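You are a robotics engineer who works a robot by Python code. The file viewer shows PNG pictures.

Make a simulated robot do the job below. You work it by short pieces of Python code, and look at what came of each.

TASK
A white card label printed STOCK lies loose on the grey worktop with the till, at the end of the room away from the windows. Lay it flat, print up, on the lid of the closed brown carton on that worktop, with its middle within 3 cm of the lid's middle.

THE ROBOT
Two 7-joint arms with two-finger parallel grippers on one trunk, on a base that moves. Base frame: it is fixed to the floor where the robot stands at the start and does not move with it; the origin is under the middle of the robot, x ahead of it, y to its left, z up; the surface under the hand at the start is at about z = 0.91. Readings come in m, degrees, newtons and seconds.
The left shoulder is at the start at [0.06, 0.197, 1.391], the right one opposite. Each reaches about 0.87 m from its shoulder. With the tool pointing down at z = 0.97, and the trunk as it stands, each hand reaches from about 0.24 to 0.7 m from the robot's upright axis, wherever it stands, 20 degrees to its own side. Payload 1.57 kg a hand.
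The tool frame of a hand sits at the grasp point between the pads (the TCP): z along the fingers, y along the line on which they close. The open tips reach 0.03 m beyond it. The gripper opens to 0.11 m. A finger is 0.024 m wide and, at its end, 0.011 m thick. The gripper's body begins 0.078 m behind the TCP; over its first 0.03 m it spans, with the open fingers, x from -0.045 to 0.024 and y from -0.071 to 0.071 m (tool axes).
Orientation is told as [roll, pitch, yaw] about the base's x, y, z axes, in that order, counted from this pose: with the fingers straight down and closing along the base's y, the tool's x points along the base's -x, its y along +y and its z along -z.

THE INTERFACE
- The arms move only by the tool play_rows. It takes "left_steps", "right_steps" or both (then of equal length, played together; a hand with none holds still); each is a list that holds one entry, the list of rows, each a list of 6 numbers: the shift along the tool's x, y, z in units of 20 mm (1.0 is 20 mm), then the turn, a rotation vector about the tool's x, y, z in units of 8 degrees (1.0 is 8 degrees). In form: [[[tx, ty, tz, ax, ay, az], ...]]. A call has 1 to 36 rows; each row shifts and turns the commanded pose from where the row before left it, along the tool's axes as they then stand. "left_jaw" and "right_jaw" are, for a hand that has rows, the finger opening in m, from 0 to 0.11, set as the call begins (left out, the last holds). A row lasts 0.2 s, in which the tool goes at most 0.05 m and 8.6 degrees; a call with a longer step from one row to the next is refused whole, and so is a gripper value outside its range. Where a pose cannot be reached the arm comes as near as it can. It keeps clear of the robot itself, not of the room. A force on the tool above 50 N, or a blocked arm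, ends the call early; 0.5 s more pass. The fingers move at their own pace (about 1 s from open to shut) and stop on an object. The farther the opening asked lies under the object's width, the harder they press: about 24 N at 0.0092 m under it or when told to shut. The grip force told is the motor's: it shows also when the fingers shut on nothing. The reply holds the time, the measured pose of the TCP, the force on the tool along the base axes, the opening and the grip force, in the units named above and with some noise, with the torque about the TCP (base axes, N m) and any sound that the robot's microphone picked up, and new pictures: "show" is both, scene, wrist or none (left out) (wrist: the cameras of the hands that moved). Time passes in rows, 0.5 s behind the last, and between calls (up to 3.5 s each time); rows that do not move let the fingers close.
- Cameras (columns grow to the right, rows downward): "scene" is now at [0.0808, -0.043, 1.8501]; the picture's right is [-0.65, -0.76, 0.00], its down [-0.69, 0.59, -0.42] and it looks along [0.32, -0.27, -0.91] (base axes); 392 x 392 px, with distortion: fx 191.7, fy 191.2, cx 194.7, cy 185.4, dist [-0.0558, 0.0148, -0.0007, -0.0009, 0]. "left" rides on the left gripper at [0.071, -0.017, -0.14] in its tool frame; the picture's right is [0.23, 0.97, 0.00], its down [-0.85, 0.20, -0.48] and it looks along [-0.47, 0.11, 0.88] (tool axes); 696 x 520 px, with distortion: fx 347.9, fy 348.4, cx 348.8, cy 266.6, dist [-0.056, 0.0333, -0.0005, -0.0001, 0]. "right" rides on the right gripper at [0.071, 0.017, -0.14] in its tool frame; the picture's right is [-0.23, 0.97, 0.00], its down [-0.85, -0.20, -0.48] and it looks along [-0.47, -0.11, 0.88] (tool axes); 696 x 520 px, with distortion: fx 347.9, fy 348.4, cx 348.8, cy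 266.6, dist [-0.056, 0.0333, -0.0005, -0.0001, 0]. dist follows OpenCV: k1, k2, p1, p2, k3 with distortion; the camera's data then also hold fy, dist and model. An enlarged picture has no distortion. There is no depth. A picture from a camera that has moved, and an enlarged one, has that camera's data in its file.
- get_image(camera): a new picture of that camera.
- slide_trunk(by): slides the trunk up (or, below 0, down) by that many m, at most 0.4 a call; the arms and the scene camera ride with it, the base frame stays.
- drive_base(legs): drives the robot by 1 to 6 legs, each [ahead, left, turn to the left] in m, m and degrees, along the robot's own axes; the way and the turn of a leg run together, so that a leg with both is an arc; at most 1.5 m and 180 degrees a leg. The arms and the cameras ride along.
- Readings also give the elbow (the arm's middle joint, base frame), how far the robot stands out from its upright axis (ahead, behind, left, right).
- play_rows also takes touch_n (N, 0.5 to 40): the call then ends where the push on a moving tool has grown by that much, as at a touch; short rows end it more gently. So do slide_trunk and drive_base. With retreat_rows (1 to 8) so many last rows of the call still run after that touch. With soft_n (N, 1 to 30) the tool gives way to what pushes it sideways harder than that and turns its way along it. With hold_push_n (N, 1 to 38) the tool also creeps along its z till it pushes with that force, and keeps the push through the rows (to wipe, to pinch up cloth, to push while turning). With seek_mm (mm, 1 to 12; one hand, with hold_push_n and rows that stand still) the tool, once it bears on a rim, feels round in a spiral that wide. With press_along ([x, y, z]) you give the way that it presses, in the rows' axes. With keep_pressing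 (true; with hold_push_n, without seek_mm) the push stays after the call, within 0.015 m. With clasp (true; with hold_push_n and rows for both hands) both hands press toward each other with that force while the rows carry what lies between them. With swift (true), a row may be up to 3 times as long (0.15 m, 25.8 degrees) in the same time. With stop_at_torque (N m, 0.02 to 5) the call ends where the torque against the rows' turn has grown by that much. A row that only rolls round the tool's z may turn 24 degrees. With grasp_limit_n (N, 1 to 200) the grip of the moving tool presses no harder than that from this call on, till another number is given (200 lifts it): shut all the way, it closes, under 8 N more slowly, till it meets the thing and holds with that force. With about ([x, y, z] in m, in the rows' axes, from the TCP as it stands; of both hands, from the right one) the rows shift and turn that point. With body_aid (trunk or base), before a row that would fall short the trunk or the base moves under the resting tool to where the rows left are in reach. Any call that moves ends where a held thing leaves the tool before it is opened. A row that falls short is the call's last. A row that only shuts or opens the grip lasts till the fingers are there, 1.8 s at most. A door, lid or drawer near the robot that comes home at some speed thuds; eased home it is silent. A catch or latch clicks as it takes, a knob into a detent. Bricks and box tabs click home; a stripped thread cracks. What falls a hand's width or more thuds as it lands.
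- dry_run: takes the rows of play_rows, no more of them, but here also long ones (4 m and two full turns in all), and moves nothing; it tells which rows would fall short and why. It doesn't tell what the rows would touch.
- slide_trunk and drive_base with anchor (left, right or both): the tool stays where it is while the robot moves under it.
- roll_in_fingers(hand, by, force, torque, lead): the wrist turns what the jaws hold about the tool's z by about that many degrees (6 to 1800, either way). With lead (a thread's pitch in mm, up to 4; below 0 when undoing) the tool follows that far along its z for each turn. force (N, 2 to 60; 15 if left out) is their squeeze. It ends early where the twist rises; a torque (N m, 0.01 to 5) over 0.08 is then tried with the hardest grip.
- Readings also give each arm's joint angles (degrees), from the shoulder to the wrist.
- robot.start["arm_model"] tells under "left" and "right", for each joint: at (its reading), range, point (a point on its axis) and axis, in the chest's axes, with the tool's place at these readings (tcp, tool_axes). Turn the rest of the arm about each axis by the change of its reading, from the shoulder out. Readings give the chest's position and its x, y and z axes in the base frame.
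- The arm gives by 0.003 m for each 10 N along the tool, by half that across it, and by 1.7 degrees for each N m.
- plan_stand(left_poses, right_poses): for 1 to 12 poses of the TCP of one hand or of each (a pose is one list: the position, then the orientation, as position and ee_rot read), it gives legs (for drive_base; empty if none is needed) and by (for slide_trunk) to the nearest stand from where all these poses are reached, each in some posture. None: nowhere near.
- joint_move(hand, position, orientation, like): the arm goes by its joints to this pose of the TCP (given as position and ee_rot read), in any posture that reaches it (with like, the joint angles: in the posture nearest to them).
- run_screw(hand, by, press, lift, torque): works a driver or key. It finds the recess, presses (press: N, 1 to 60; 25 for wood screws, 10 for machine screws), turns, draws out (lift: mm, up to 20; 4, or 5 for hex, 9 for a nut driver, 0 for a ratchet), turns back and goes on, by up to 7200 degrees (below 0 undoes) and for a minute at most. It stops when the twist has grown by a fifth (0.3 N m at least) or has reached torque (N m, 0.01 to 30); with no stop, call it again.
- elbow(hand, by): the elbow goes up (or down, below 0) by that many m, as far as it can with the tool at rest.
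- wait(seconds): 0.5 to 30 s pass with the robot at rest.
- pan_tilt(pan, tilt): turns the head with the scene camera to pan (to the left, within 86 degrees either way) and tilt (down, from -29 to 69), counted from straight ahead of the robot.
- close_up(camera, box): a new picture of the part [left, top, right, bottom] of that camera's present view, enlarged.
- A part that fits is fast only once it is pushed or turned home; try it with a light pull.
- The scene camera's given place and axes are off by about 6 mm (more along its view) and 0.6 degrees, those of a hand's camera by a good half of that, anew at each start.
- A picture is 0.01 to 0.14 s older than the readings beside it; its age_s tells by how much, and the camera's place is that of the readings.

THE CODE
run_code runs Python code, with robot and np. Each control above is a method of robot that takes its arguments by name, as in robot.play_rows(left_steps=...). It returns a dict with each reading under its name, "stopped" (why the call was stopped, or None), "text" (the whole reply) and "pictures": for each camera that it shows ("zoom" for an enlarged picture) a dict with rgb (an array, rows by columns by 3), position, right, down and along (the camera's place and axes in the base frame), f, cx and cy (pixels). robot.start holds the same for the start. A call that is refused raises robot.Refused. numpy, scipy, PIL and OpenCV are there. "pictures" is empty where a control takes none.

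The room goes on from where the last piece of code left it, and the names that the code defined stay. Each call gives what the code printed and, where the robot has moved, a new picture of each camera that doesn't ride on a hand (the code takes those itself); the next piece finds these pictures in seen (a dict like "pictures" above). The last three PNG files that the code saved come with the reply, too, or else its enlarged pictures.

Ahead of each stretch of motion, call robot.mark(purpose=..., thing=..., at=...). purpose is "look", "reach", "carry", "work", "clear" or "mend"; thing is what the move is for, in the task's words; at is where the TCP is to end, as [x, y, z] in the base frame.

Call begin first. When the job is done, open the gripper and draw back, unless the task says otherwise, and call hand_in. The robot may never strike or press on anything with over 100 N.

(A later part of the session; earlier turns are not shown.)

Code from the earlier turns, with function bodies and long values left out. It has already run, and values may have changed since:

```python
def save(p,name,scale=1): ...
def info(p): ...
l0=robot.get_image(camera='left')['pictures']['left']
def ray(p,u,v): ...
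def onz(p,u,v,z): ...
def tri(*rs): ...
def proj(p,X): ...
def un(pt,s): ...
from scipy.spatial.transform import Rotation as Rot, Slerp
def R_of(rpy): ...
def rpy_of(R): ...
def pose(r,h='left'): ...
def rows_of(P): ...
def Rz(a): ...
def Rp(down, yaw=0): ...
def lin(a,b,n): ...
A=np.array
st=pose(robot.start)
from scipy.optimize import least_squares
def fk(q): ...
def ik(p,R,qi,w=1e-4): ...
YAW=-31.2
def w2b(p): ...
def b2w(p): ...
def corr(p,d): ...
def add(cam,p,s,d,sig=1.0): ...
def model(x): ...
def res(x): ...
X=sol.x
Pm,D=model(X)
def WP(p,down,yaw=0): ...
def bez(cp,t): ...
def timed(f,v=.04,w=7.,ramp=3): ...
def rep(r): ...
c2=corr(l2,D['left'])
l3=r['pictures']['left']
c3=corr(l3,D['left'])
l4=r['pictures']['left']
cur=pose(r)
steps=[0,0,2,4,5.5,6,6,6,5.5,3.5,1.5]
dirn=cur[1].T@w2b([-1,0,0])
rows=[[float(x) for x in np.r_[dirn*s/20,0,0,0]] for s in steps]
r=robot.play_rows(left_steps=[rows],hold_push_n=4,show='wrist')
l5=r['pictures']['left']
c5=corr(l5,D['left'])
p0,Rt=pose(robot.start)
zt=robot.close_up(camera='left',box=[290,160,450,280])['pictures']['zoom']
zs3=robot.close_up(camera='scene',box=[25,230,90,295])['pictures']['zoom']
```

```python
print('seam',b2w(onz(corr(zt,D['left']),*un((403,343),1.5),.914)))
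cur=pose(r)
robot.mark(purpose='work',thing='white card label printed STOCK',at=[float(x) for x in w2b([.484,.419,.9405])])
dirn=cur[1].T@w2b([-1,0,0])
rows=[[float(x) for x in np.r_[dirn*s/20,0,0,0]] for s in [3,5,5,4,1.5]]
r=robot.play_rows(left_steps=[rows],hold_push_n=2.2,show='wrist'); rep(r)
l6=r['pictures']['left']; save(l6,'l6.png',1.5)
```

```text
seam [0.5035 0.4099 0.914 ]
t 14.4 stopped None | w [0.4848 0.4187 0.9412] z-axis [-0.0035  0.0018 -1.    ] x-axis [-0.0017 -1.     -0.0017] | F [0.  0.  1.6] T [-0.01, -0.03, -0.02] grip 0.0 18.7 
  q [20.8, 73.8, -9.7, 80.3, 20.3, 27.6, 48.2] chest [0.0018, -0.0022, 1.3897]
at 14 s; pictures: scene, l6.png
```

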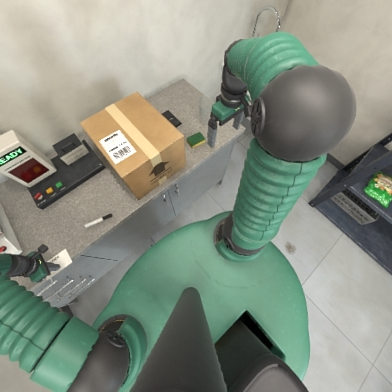

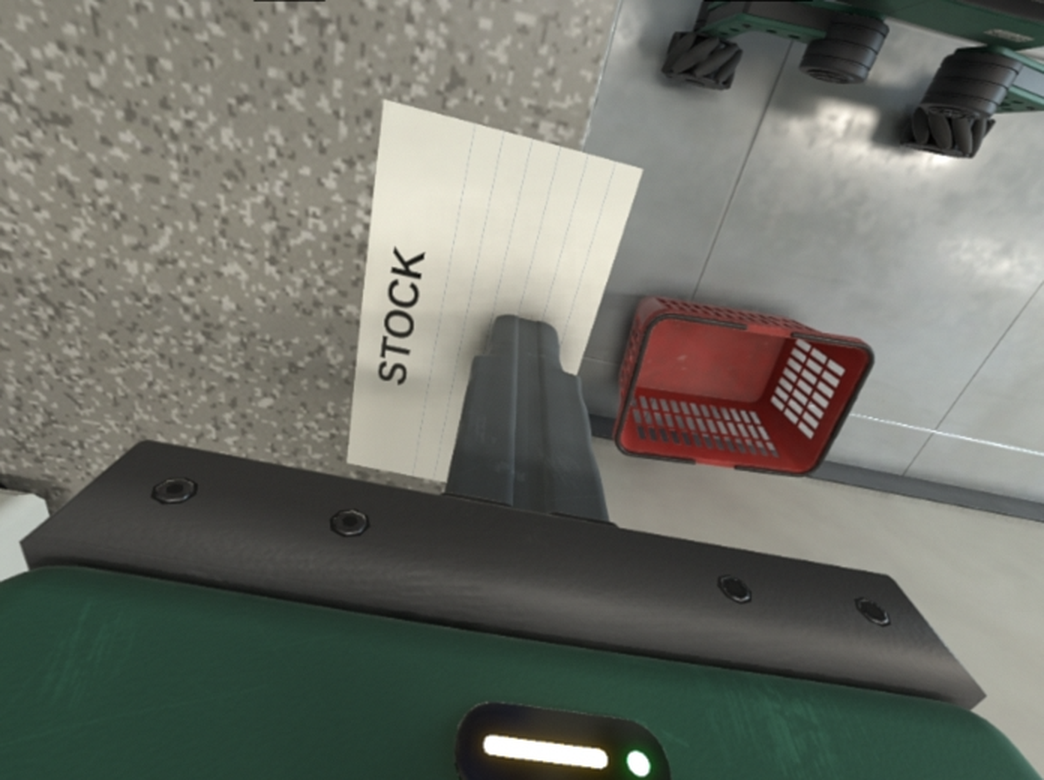

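```python
c6=corr(l6,D['left'])
for pt in [(384,99),(643,170),(347,463),(578,373),(620,2),(585,153)]: print(b2w(onz(c6,*un(pt,1.5),.914)))
cur=pose(r)
up=(cur[0]+A([0,0,.014]),cur[1])
def swing(cur):
    tip0=b2w(cur[0]+.03*cur[1][:,2])
    cp=[tip0,[.478,.419,.965],[.415,.419,.965],[.405,.419,.912],[.44,.419,.912]]
    sl=Slerp([0,1],Rot.from_matrix([cur[1],Rp(0,YAW)]))
    def f(t):
        R=sl(min(1,t/.85)).as_matrix(); return (w2b(bez(cp,t))-.03*R[:,2],R)
    return timed(f,v=.02,w=7.,ramp=2.5)
P=swing(up)
for p,R in P: print(b2w(p+R@A([0,.026,.03])),b2w(p+R@A([0,.075,-.078])))
d=robot.dry_run(left_steps=[rows_of([cur]+P+[WP([.448,.419,.9115],0)])]); print(d['text'])
```

```text
[0.5389 0.356  0.914 ]
[0.4635 0.3572 0.914 ]
[0.5404 0.482  0.914 ]
[0.464  0.4248 0.914 ]
[0.4823 0.3206 0.914 ]
[0.4812 0.3567 0.914 ]
[0.4587 0.4188 0.9253] [0.4101 0.4187 1.0335]
[0.4581 0.4188 0.9272] [0.4059 0.4187 1.0337]
[0.456  0.4189 0.9313] [0.3952 0.4188 1.0331]
[0.4514 0.4189 0.9355] [0.3788 0.4188 1.0294]
[0.4456 0.4189 0.9378] [0.3623 0.4189 1.0222]
[0.4392 0.419  0.9381] [0.3464 0.4189 1.012 ]
[0.4328 0.419  0.9367] [0.3318 0.419  0.9988]
[0.4268 0.419  0.9336] [0.319  0.419  0.9832]
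[0.4216 0.419  0.9292] [0.3087 0.419  0.9655]
[0.4176 0.419  0.9237] [0.3011 0.419  0.9462]
[0.415  0.419  0.9174] [0.2967 0.419  0.9257]
[0.4143 0.419  0.9107] [0.2958 0.419  0.9047]
[0.4155 0.419  0.9039] [0.2986 0.419  0.8839]
[0.4188 0.419  0.8977] [0.3051 0.419  0.8637]
[0.4243 0.419  0.8924] [0.3155 0.419  0.845 ]
[0.4345 0.419  0.8865] [0.3265 0.419  0.8375]
[0.44  0.419 0.886] [0.332 0.419 0.837]
every row is in reach
at 14 s; pictures: scene
```

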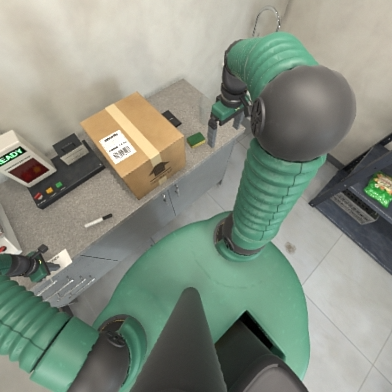

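```python
robot.mark(purpose='reach',thing='white card label printed STOCK',at=[float(x) for x in w2b([.448,.419,.9115])])
r=robot.play_rows(left_steps=[[[0,0,-.35,0,0,0],[0,0,-.55,0,0,0]]]); rep(r)
P=swing(pose(r))
r=robot.play_rows(left_steps=[rows_of(P)],left_jaw=0.03,show='wrist'); rep(r)
l7=r['pictures']['left']; save(l7,'l7.png',1.5)
z7=robot.close_up(camera='left',box=[250,40,530,320])['pictures']['zoom']; save(z7,'z7.png',1.5)
zs4=robot.close_up(camera='scene',box=[25,230,105,310])['pictures']['zoom']; save(zs4,'zs4.png',2.5)
```

```text
t 15.2 stopped None | w [0.4836 0.4183 0.9584] z-axis [-0.0017  0.0017 -1.    ] x-axis [-0.0017 -1.     -0.0017] | F [ 0.8939 -0.5108 -0.2   ] T [-0.01, 0.0, 0.01] grip 0.0 18.6 
  q [20.5, 70.9, -10.1, 82.7, 20.1, 28.1, 48.1] chest [0.0017, -0.0021, 1.3897]
t 19.3 stopped None | w [0.4115 0.4191 0.9112] z-axis [1.     0.007  0.0017] x-axis [ 0.007  -1.     -0.0017] | F [0.0988 0.9951 0.5   ] T [-0.03, -0.01, -0.02] grip 0.0301 0.1 
  q [94.3, 121.4, 22.5, 74.0, -100.8, -67.5, 77.3] chest [0.0011, 0.0009, 1.3896]
at 19 s; pictures: scene, l7.png, z7.png, zs4.png
```

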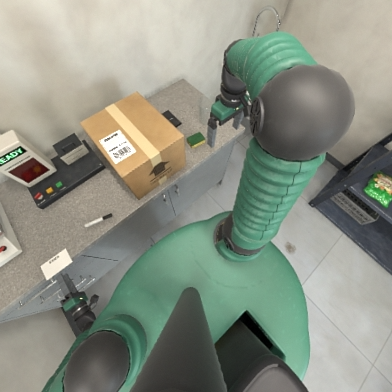

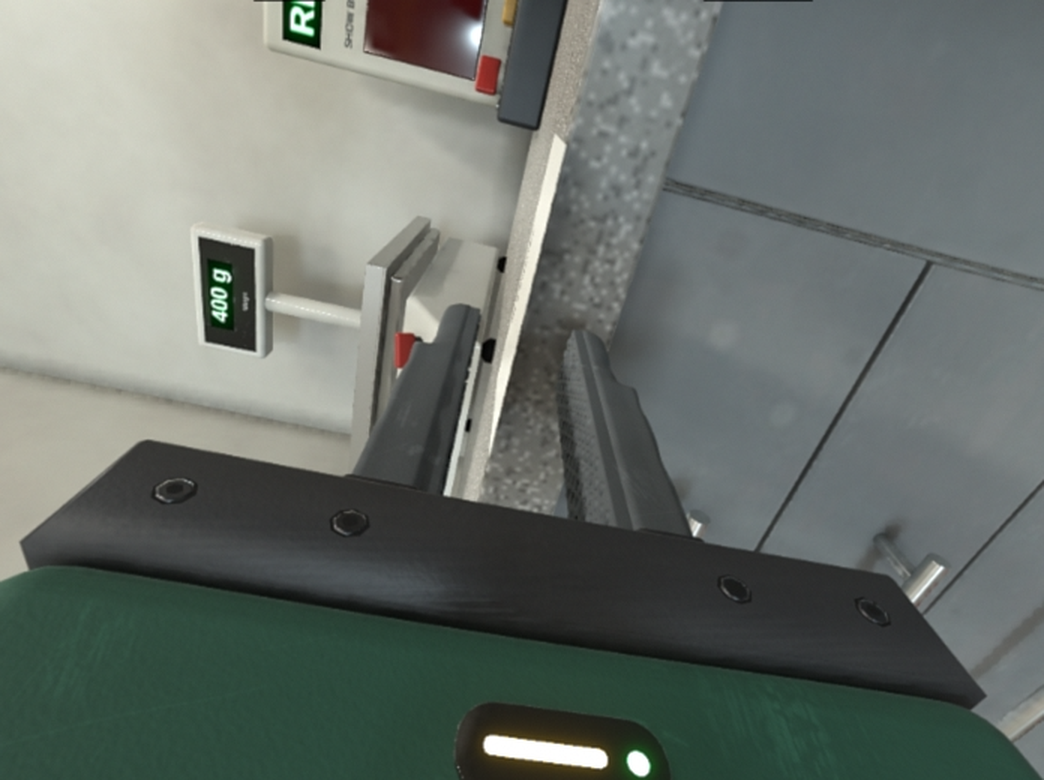

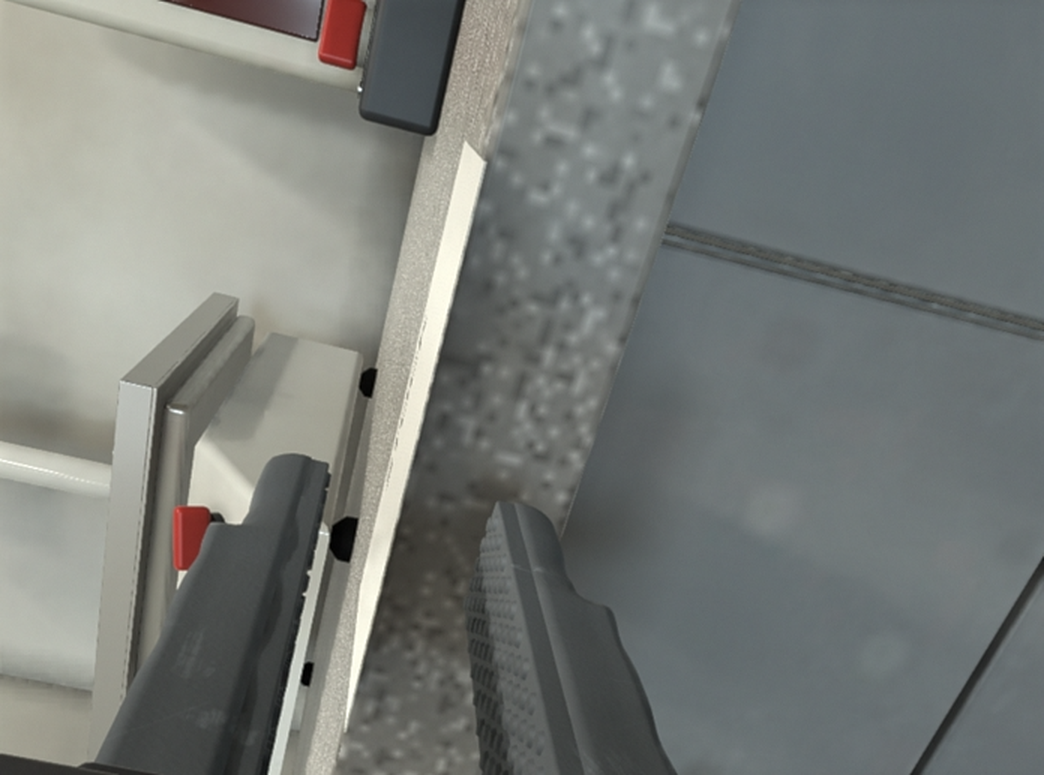

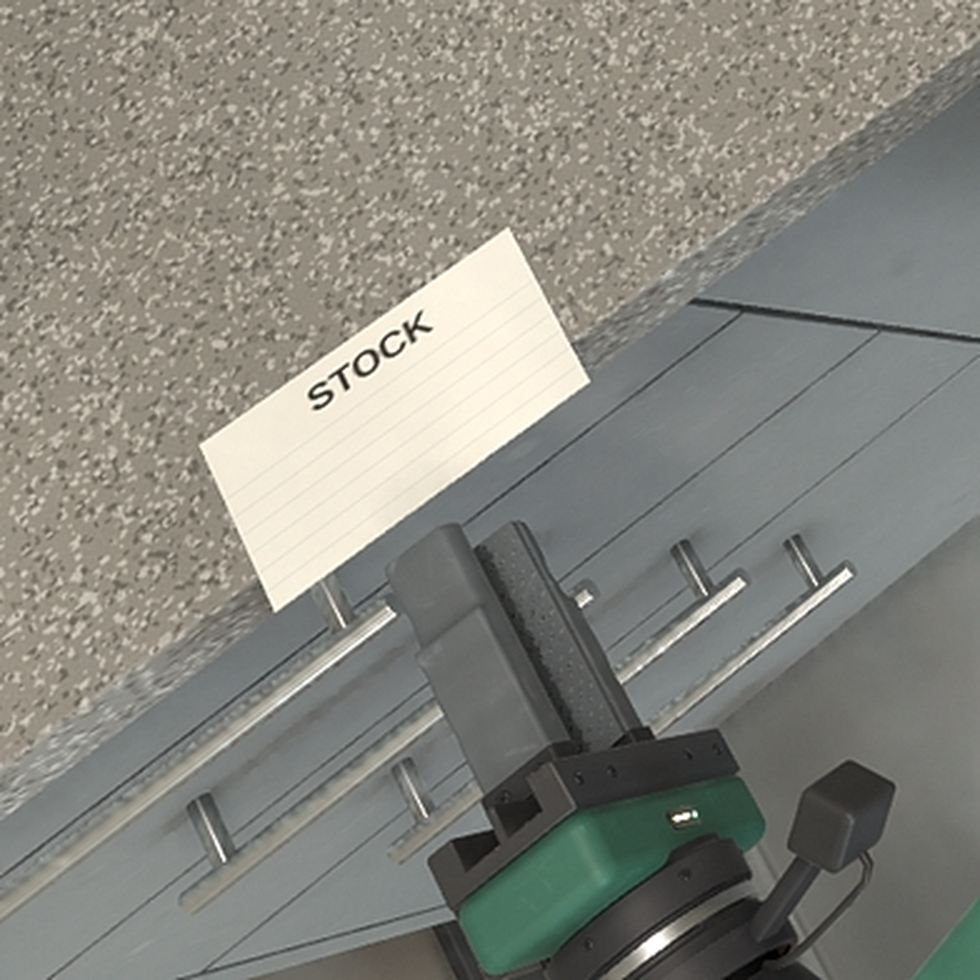

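```python
p7,R7=pose(r)
def tool_pt(pR,v): return pR[0]+pR[1]@A(v)
# refit left camera mount with the fingertips, and the card seen from above and from the front
def cam_tool(p):
    Bt=np.c_[[.23,.97,0],[-.85,.2,-.48],[-.47,.11,.88]]
    B0=np.c_[l0['right'],l0['down'],l0['along']]; Bt=st[1].T@B0; ct=st[1].T@(l0['position']-st[0])
    R=np.c_[p['right'],p['down'],p['along']]@Bt.T
    return p['position']-R@ct,R
fo=[(l0,(456,238),[.0115,.05515,.03]),(l0,(441,273),[-.0115,.05515,.03]),(l0,(239.5,189),[.0115,-.05515,.03]),(zt,un((403,343),1.5),[.0115,0,.03]),(z7,un((330,464),1.5),[.0115,-.015,.03]),(z7,un((495,501),1.5),[.0115,.015,.03])]
co=[(l6,un((384,99),1.5),(1,-1)),(l6,un((643,170),1.5),(-1,-1)),(l6,un((347,463),1.5),(1,1)),(z7,un((465,140),1.5),(1,-1)),(z7,un((487,162),1.5),(-1,-1)),(z7,un((347,733),1.5),(-1,1))]
def res2(x):
    o=[]
    for p,uv,v in fo: o+=list((proj(corr(p,x[:6]),tool_pt(cam_tool(p),v))-uv)/p['f']/.004)
    for p,uv,(a,b) in co: o+=list((proj(corr(p,x[:6]),w2b(x[6:9]+Rz(x[9])@A([a*.038,b*.0635,0])))-uv)/p['f']/.003)
    o+=list(x[:3]/A([.004,.004,.006]))+list((x[3:6]-D['left'][3:])/np.radians(.3))
    return A(o)
s2=least_squares(res2,np.r_[D['left'],.501,.419,.91,0],x_scale='jac'); print(s2.x[:3],np.degrees(s2.x[3:6]),s2.x[6:]); print(np.round(s2.fun,1))
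DL=s2.x[:6]
for pt in [(620,2),(585,153),(643,170)]: print(b2w(onz(corr(l6,DL),*un(pt,1.5),s2.x[8])))
for pt in [(509,227),(591,380),(274,613),(199,445),(577,343),(251,566)]: print('scene',b2w(onz(corr(zs4,D['scene']),*un(pt,2.5),.9105)))
print('scene tip',b2w(onz(corr(zs4,D['scene']),*un((513,522),2.5),.896)))
```

```text
[ 0.0025 -0.0027  0.0056] [-0.6414  0.0172  0.0373] [ 0.4999  0.416   0.91   -0.7555]
[-0.3 -1.2 -0.7  0.5  1.2 -0.1  0.3  0.4  1.4  0.5 -0.1  0.  -0.3 -0.9
  0.2 -1.6  0.2 -1.  -0.2  0.6 -0.5  1.8 -0.9  1.7  0.6 -0.7  0.9 -1.2
 -0.3  0.2]
[0.4799 0.3168 0.91  ]
[0.4788 0.3532 0.91  ]
[0.4609 0.3537 0.91  ]
scene [0.541  0.3548 0.9105]
scene [0.4648 0.3552 0.9105]
scene [0.4661 0.4839 0.9105]
scene [0.5426 0.4827 0.9105]
scene [0.4814 0.3533 0.9105]
scene [0.4875 0.4842 0.9105]
scene tip [0.4421 0.4079 0.896 ]
at 19 s; pictures: none, as the robot has not moved
```

```python
cur=pose(r); goal=WP([.4475,.418,.911],0)
sl=Slerp([0,1],Rot.from_matrix([cur[1],goal[1]]))
P=timed(lambda t:(bez([cur[0],goal[0]],t),sl(t).as_matrix()),v=.005,ramp=1.5)
r=robot.play_rows(left_steps=[rows_of(P)],left_jaw=0.018,touch_n=4); rep(r)
pw=b2w(pose(r)[0])
if r['stopped'] is None and abs(pw[2]-.911)<.0015 and pw[0]>.445:
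    r=robot.play_rows(left_steps=[[[0]*6]],left_jaw=0.0,show='wrist'); rep(r)
l8=robot.close_up(camera='left',box=[250,40,530,360])['pictures']['zoom']; save(l8,'l8.png',1.5)
zs5=robot.close_up(camera='scene',box=[25,230,105,310])['pictures']['zoom']; save(zs5,'zs5.png',2.5)
```

```text
t 21.4 stopped None | w [0.4476 0.4199 0.9105] z-axis [ 1.     -0.0035 -0.    ] x-axis [-0.0035 -1.      0.0017] | F [0.0494 0.4976 0.4   ] T [0.02, 0.0, 0.0] grip 0.018 0.0 
  q [90.0, 122.9, 27.0, 70.6, -99.8, -64.6, 78.7] chest [0.0011, 0.0008, 1.3898]
t 22.1 stopped None | w [0.4481 0.4196 0.9107] z-axis [ 1.     -0.0035 -0.0017] x-axis [-0.0035 -1.      0.0017] | F [-0.1036  0.1711 -0.3   ] T [0.02, -0.01, -0.02] grip 0.0002 22.4 
  q [89.9, 122.8, 27.0, 70.8, -99.7, -64.5, 78.7] chest [0.0011, 0.0008, 1.3898]
at 22 s; pictures: scene, l8.png, zs5.png
```

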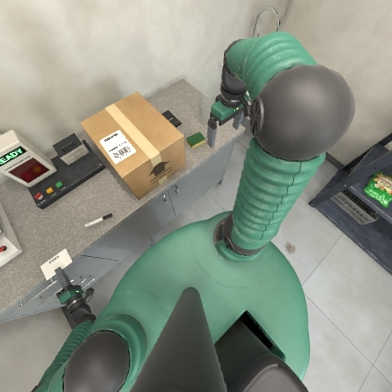

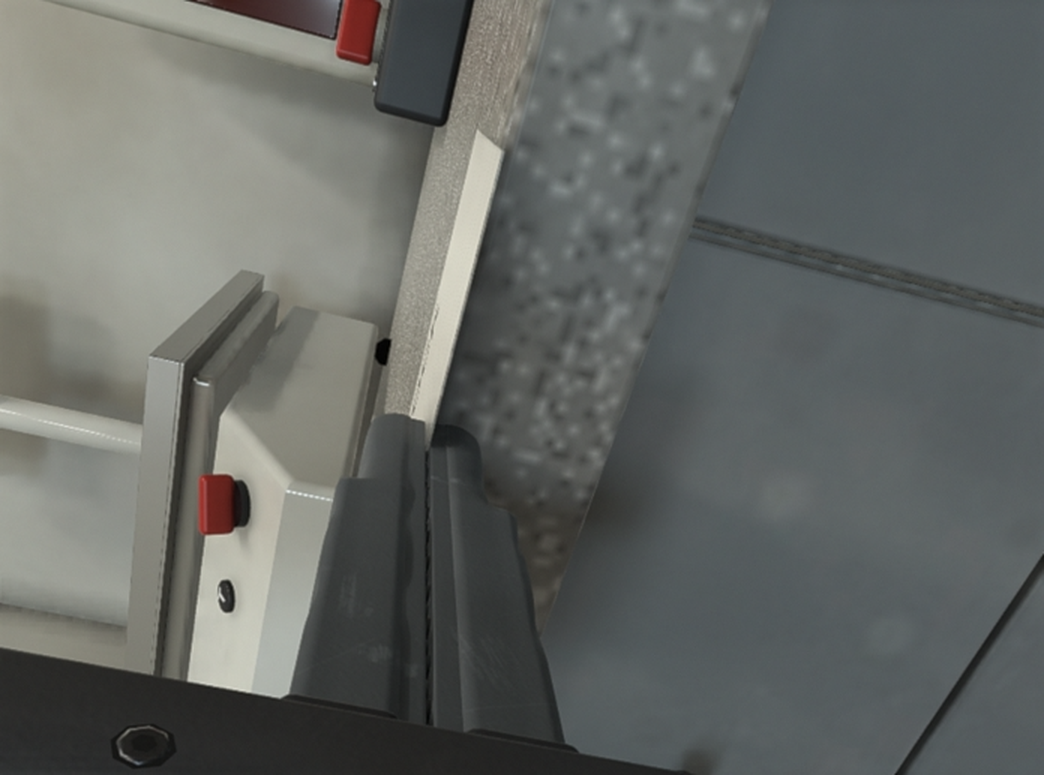

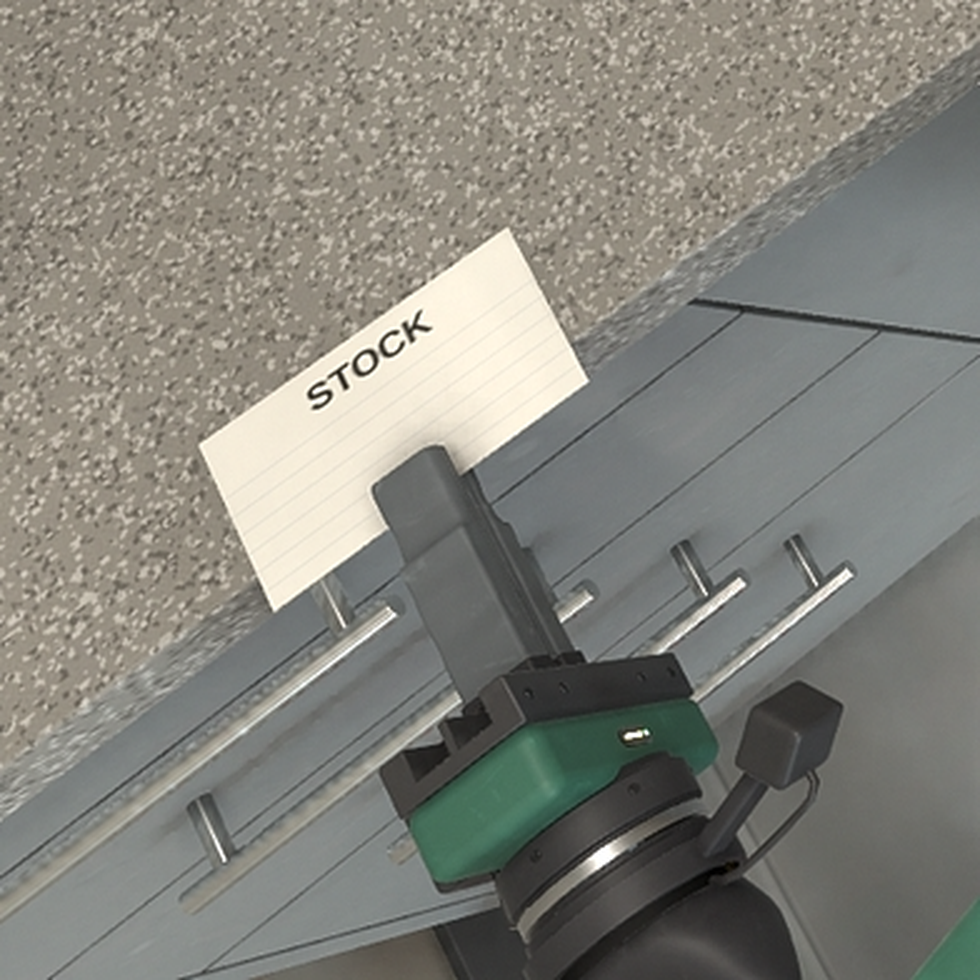

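```python
def res3(x):
    o=list(res(x)); o[-1]=(x[0]-.910)/.0005
    o+=list(res2(np.r_[x[21:27],x[33:35],x[0],x[35]])[:-6])
    return A(o)
sol3=least_squares(res3,np.r_[X,.5,.416,0],x_scale='jac'); X3=sol3.x
print(dict(zip('zt,cn,ce,ca,cl,cw,bn,be,ba,bw,bd,bz,tw'.split(','),[round(float(v),4) for v in X3[:13]])),X3[33:],sol3.cost)
Pm,D=model(X3)
for k in D: print(k,D[k][:3],np.degrees(D[k][3:]))
bn,be,bz=X3[6],X3[7],X3[11]
TH=30; c,s=np.cos(np.radians(TH)),np.sin(np.radians(TH))
place=A([bn+.038+.002-.09*c,be+.002,bz+.0015+.09*s]); print('place',place)
cur=pose(r)
lift=WP([.462,.418,.985],0)
def carry(cur):
    goal=WP(place+[0,0,.025],TH)
    sl=Slerp([0,1],Rot.from_matrix([cur[1],goal[1]]))
    cp=[cur[0],w2b([.53,.41,1.15]),w2b([.63,.25,1.33]),w2b([.67,-.15,1.32]),goal[0]]
    return timed(lambda t:(bez(cp,t),sl(min(1,t/.8)).as_matrix()),v=.036,ramp=3.5)
P=carry(lift); print(len(P))
for p,R in P: print(b2w(p),b2w(p+R@A([0.024,.071,-.078])))
print(robot.dry_run(left_steps=[rows_of([cur]+P+[WP(place,TH),WP(place+[-.04,0,0],TH),WP(place+[-.12,.12,.13],45)])])['text'])
```

```text
{'zt': 0.9102, 'cn': 0.5822, 'ce': 0.3413, 'ca': 0.4153, 'cl': 0.1273, 'cw': 0.0757, 'bn': 0.7061, 'be': -0.2087, 'ba': 0.4824, 'bw': 0.3197, 'bd': 0.3776, 'bz': 1.1677, 'tw': 0.0486} [ 0.4999  0.4163 -0.6402] 29.790922839306734
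scene [0.0076 0.0043 0.0051] [-0.2166  0.3325 -0.1452]
left [ 0.0026 -0.0025  0.0062] [-0.6162 -0.0277 -0.1505]
right [-0.0027 -0.0034  0.001 ] [ 0.0421  0.2141 -0.1952]
place [ 0.6682 -0.2067  1.2142]
27
[0.462 0.418 0.985] [0.384 0.394 0.914]
[0.4647 0.4176 0.9916] [0.3863 0.3936 0.9211]
[0.4714 0.4159 1.0074] [0.3918 0.3919 0.9381]
[0.4822 0.411  1.0321] [0.401  0.387  0.9648]
[0.4963 0.401  1.0631] [0.413  0.377  0.9984]
[0.5104 0.387  1.0926] [0.4252 0.363  1.0304]
[0.5242 0.3694 1.1202] [0.4372 0.3454 1.0605]
[0.5376 0.3486 1.1457] [0.4489 0.3246 1.0886]
[0.5504 0.3251 1.1691] [0.4602 0.3011 1.1144]
[0.5626 0.2992 1.1901] [0.471  0.2752 1.1379]
[0.5742 0.2714 1.209 ] [0.4812 0.2474 1.1592]
[0.5851 0.242  1.2256] [0.4909 0.218  1.1782]
[0.5953 0.2112 1.2402] [0.4999 0.1872 1.1951]
[0.6048 0.1793 1.2527] [0.5084 0.1553 1.21  ]
[0.6137 0.1466 1.2633] [0.5162 0.1226 1.2229]
[0.622  0.1131 1.2719] [0.5236 0.0891 1.2339]
[0.6296 0.0791 1.2787] [0.5303 0.0551 1.2431]
[0.6367 0.0446 1.2837] [0.5366 0.0206 1.2505]
[0.6432 0.0098 1.2868] [ 0.5423 -0.0142  1.2561]
[ 0.6491 -0.0253  1.2879] [ 0.5474 -0.0493  1.2598]
[ 0.6544 -0.0604  1.287 ] [ 0.552  -0.0844  1.2616]
[ 0.6591 -0.0955  1.2837] [ 0.556  -0.1195  1.2611]
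[ 0.6631 -0.1302  1.2775] [ 0.56   -0.1542  1.255 ]
[ 0.6662 -0.1641  1.2674] [ 0.5632 -0.1881  1.2449]
[ 0.6678 -0.1887  1.2554] [ 0.5648 -0.2127  1.2329]
[ 0.6682 -0.2021  1.2447] [ 0.5652 -0.2261  1.2222]
[ 0.6682 -0.2067  1.2392] [ 0.5651 -0.2307  1.2167]
every row is in reach
at 22 s; pictures: scene
```

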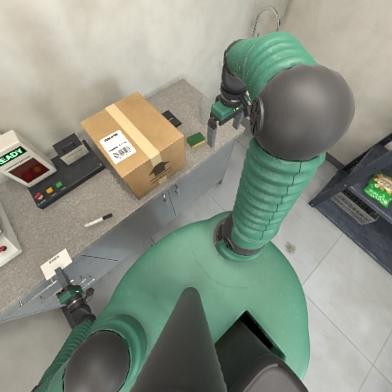

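```python
robot.mark(purpose='carry',thing='white card label printed STOCK',at=[float(x) for x in w2b(place)])
cur=pose(r)
P=timed(lambda t:(bez([cur[0],cur[0]+A([0,0,.055]),lift[0]],t),cur[1]),v=.022,ramp=2)
r=robot.play_rows(left_steps=[rows_of(P)],show='wrist'); rep(r)
save(r['pictures']['left'],'l9.png',1.5)
zs6=robot.close_up(camera='scene',box=[10,225,90,305])['pictures']['zoom']; save(zs6,'zs6.png',2)
```

```text
t 23.6 stopped None | w [0.4603 0.4172 0.9848] z-axis [ 1.     -0.0035 -0.0035] x-axis [-0.0035 -1.      0.    ] | F [ 0.1687  0.6867 -0.1   ] T [-0.03, -0.03, -0.02] grip 0.0002 22.5 
  q [94.5, 111.5, 30.0, 91.0, -94.4, -58.2, 69.9] chest [0.0011, 0.0009, 1.3896]
at 24 s; pictures: scene, l9.png, zs6.png
```

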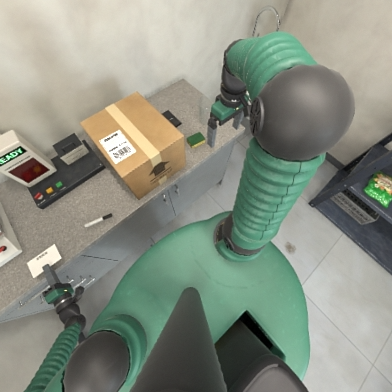

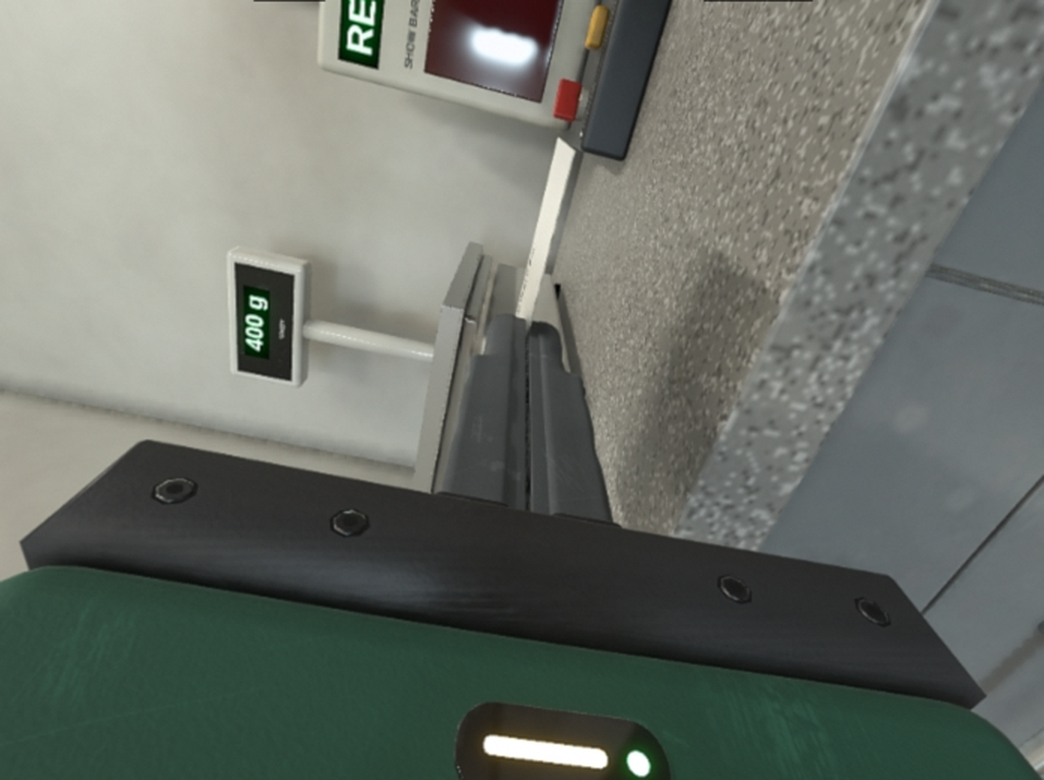

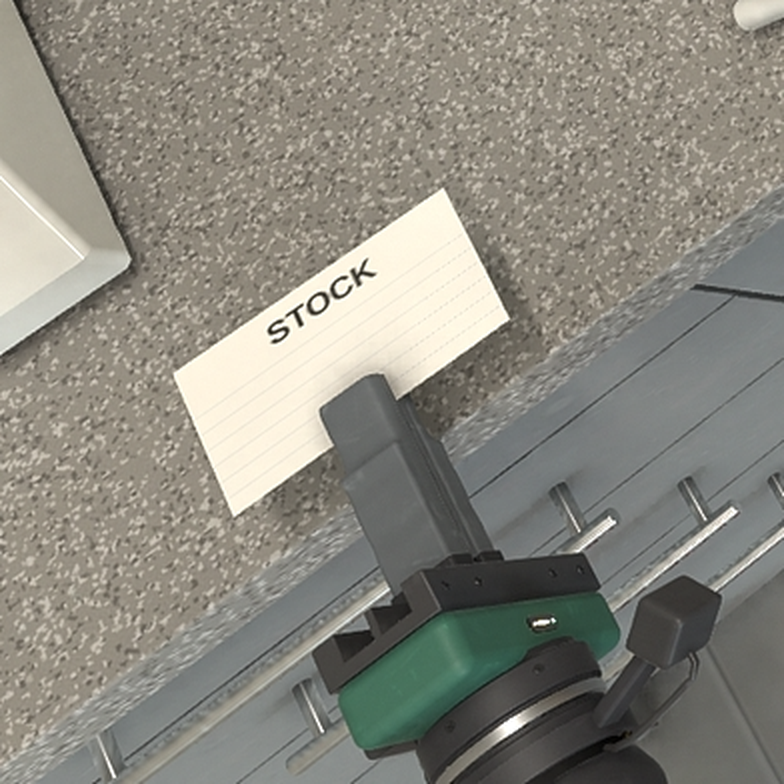

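```python
P=carry(pose(r)); rows=rows_of(P)
d=robot.dry_run(left_steps=[rows]); print(d['text'])
if 'every row' in d['text']:
    r=robot.play_rows(left_steps=[rows],show='wrist'); rep(r)
    l10=r['pictures']['left']; save(l10,'l10.png',1.5)
    zc2=robot.close_up(camera='scene',box=[72,85,192,205])['pictures']['zoom']; save(zc2,'zc2.png',2.5)
    r10=robot.get_image(camera='right')['pictures']['right']; save(r10,'r10.png')
```

```text
every row is in reach
t 29.8 stopped None | w [ 0.6689 -0.2059  1.2399] z-axis [ 0.8695 -0.     -0.4939] x-axis [-0. -1.  0.] | F [ 0.1554 -0.2566 -0.9   ] T [-0.03, -0.01, 0.02] grip 0.0002 22.9 
  q [-15.1, 83.1, 73.0, 63.7, 41.5, -72.4, 4.2] chest [0.0021, -0.0053, 1.3907]
at 30 s; pictures: scene, l10.png, zc2.png, r10.png
```

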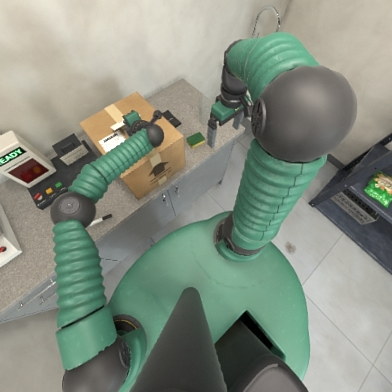

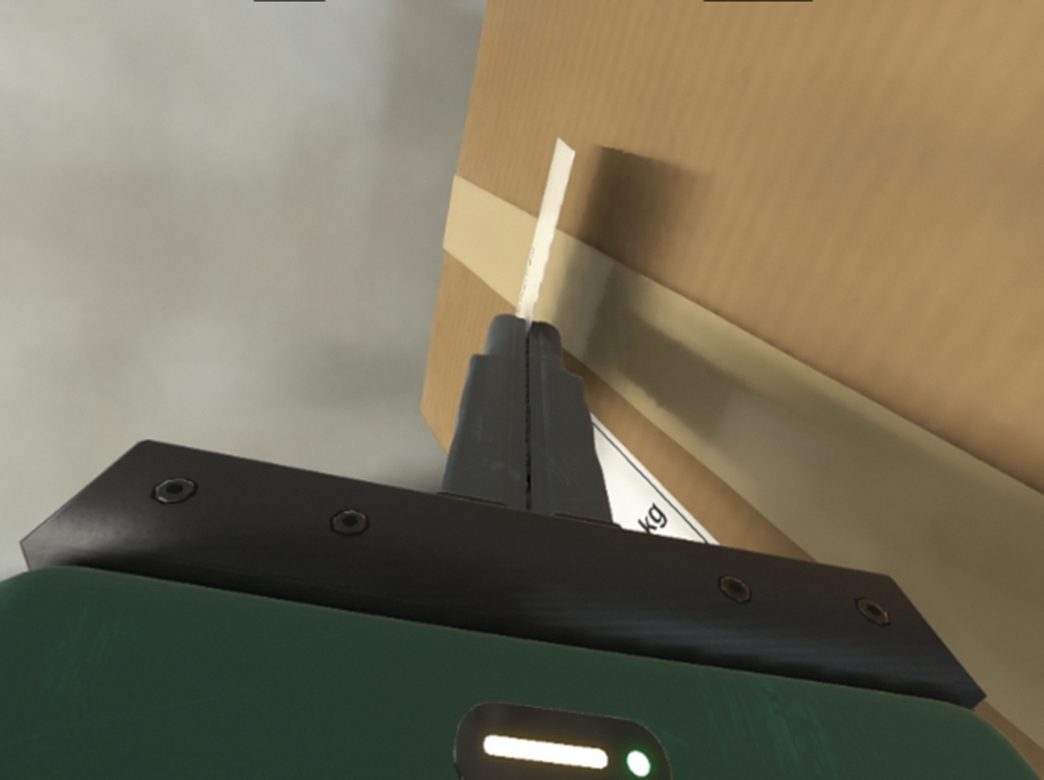

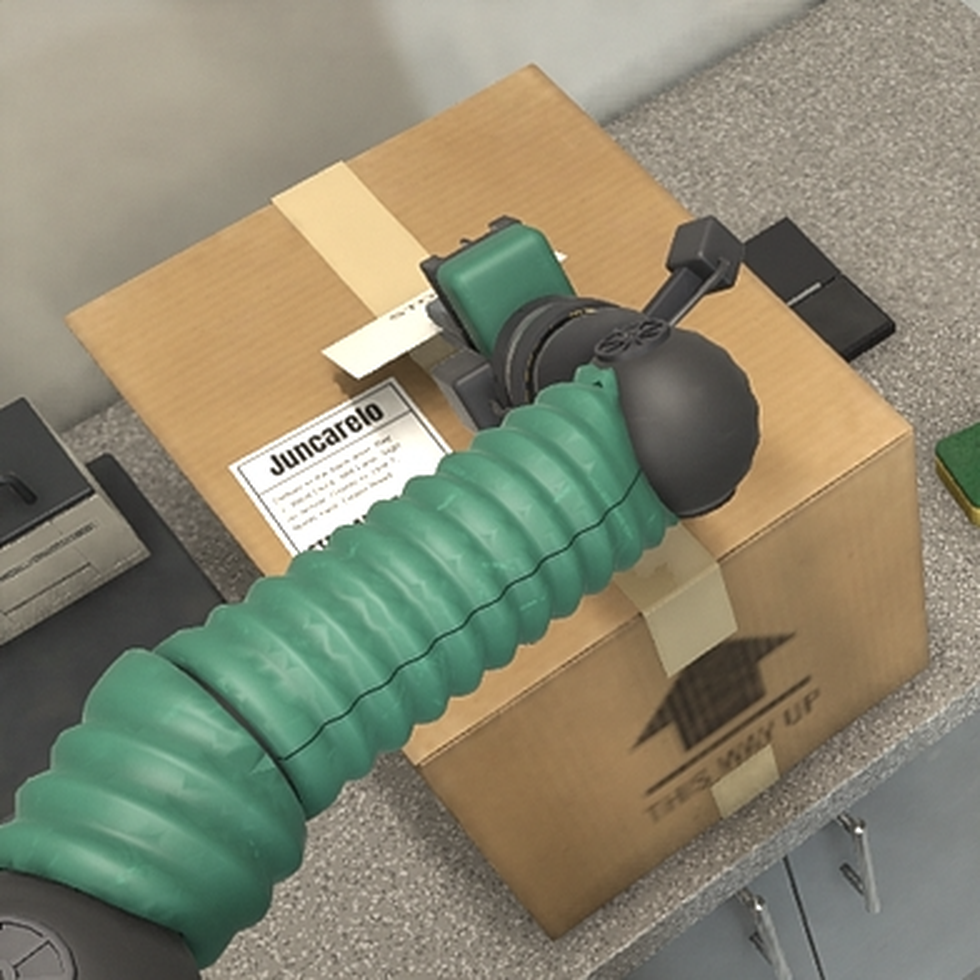

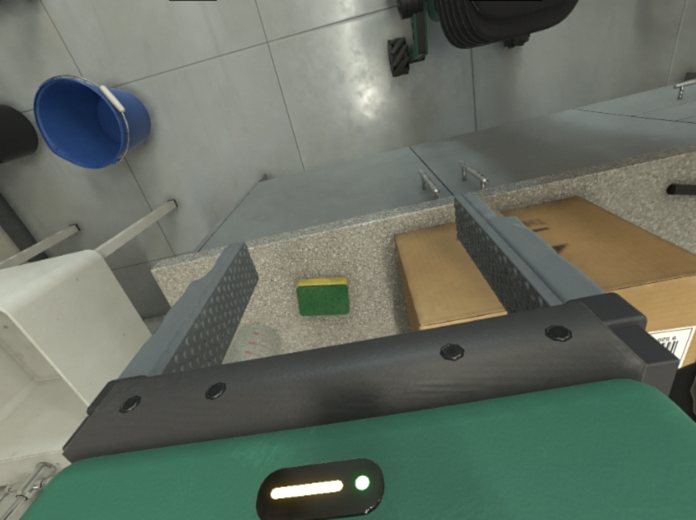

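```python
c10=corr(l10,D['left'])
for z in (1.164,1.168,1.172):
    print(z,[b2w(onz(c10,*un(pt,1.5),z))[:2] for pt in [(455,175),(443,247),(420,410),(1040,491),(812,558),(700,305),(600,376)]])
cs2=corr(zc2,D['scene']); pR=pose(r)
for v in [(-.061,0,.09),(-.061,0,.014),(.066,0,.014)]: print((proj(cs2,tool_pt(pR,v))+.5)*2.5, b2w(tool_pt(pR,v)))
print([b2w(onz(cs2,*un(pt,2.5),bz)) for pt in [(417,764),(65,319),(532,64),(912,428)]])
```

```text
1.164 [array([ 0.9032, -0.2295]), array([ 0.9035, -0.1803]), array([ 0.8975, -0.0461]), array([ 0.573 , -0.2332]), array([ 0.6015, -0.1823]), array([ 0.6772, -0.2323]), array([ 0.7133, -0.1826])]
1.168 [array([ 0.8942, -0.2308]), array([ 0.8946, -0.1829]), array([ 0.8887, -0.0521]), array([ 0.5726, -0.2343]), array([ 0.6004, -0.1847]), array([ 0.6741, -0.2335]), array([ 0.7093, -0.185 ])]
1.172 [array([ 0.8853, -0.232 ]), array([ 0.8856, -0.1854]), array([ 0.8799, -0.0581]), array([ 0.5723, -0.2355]), array([ 0.5993, -0.1872]), array([ 0.671 , -0.2347]), array([ 0.7053, -0.1875])]
[326.2624 352.7859] [ 0.7471 -0.1449  1.1954]
[363.2824 379.286 ] [ 0.6811 -0.1449  1.233 ]
[572.5629 257.1582] [ 0.6811 -0.2719  1.233 ]
[array([ 0.5173, -0.0503,  1.1677]), array([ 0.8934, -0.0476,  1.1677]), array([ 0.8962, -0.3664,  1.1677]), array([ 0.5196, -0.369 ,  1.1677])]
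at 30 s; pictures: none, as the robot has not moved
```

```python
cur=pose(r); goal=WP(place,TH)
sl=Slerp([0,1],Rot.from_matrix([cur[1],goal[1]]))
P=timed(lambda t:(bez([cur[0],goal[0]],t),sl(t).as_matrix()),v=.005,ramp=1.5)
r=robot.play_rows(left_steps=[rows_of(P)],touch_n=3); rep(r)
pw=b2w(pose(r)[0])
if abs(pw[2]-place[2])<.003:
    robot.mark(purpose='clear',thing='white card label printed STOCK',at=[float(x) for x in w2b([.53,.02,1.33])])
    r=robot.play_rows(left_steps=[[[0]*6]],left_jaw=0.034,show='wrist'); rep(r)
l11=robot.get_image(camera='left')['pictures']['left']; save(l11,'l11.png',1.5)
zc3=robot.close_up(camera='scene',box=[72,85,192,205])['pictures']['zoom']; save(zc3,'zc3.png',2.5)
```

```text
t 31.6 stopped None | w [ 0.6681 -0.2088  1.2159] z-axis [ 0.8625  0.0024 -0.506 ] x-axis [ 0.0017 -1.     -0.0017] | F [-0.0313 -0.7204  1.6   ] T [0.02, -0.13, -0.01] grip 0.0002 22.1 
  q [-16.0, 85.1, 71.8, 62.4, 40.7, -71.3, 5.3] chest [0.0018, -0.0051, 1.3907]
t 32.4 stopped None | w [ 0.6674 -0.2062  1.2161] z-axis [ 0.8634  0.0057 -0.5045] x-axis [ 0.0035 -1.     -0.0052] | F [-0.1012 -0.412  -0.3   ] T [0.0, 0.03, 0.03] grip 0.034 0.1 
  q [-16.0, 85.2, 71.7, 62.4, 40.7, -71.3, 5.3] chest [0.002, -0.0052, 1.3907]
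at 33 s; pictures: scene, l11.png, zc3.png
```

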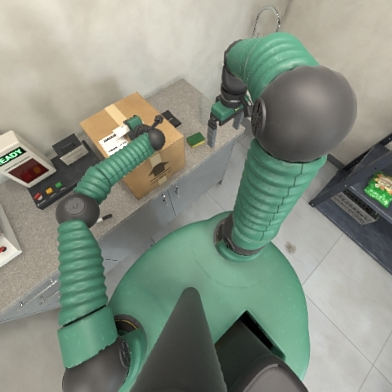

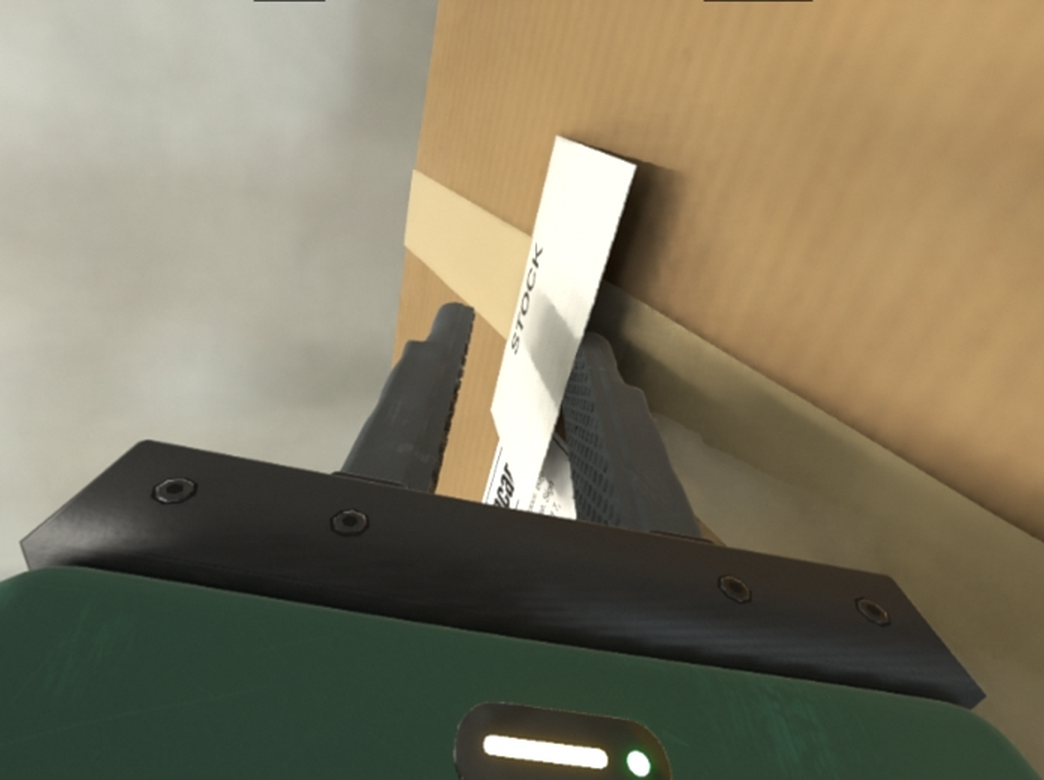

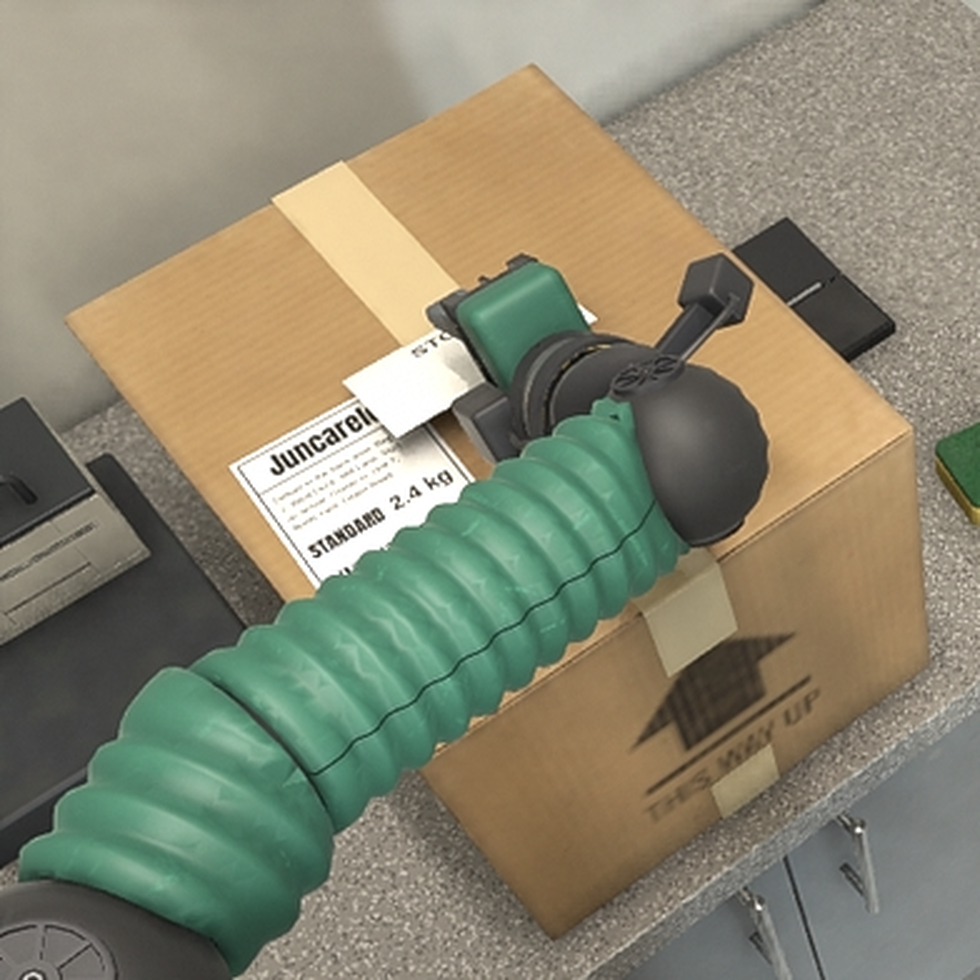

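```python
cur=pose(r)
P=timed(lambda t:(cur[0]+w2b([-.042*t,0,0]),cur[1]),v=.009,ramp=2)
r=robot.play_rows(left_steps=[rows_of(P)],show='wrist'); rep(r)
l12=r['pictures']['left']; save(l12,'l12.png',1.5)
zc4=robot.close_up(camera='scene',box=[72,85,192,205])['pictures']['zoom']; save(zc4,'zc4.png',2.5)
```

```text
t 34.2 stopped None | w [ 0.6262 -0.2066  1.2149] z-axis [ 0.8625  0.0024 -0.506 ] x-axis [ 0.0017 -1.     -0.0017] | F [ 0.5674 -0.3578 -0.2   ] T [-0.02, -0.02, 0.0] grip 0.034 0.0 
  q [-13.3, 84.2, 72.8, 74.3, 39.1, -78.8, 10.6] chest [0.002, -0.0051, 1.391]
at 34 s; pictures: scene, l12.png, zc4.png
```

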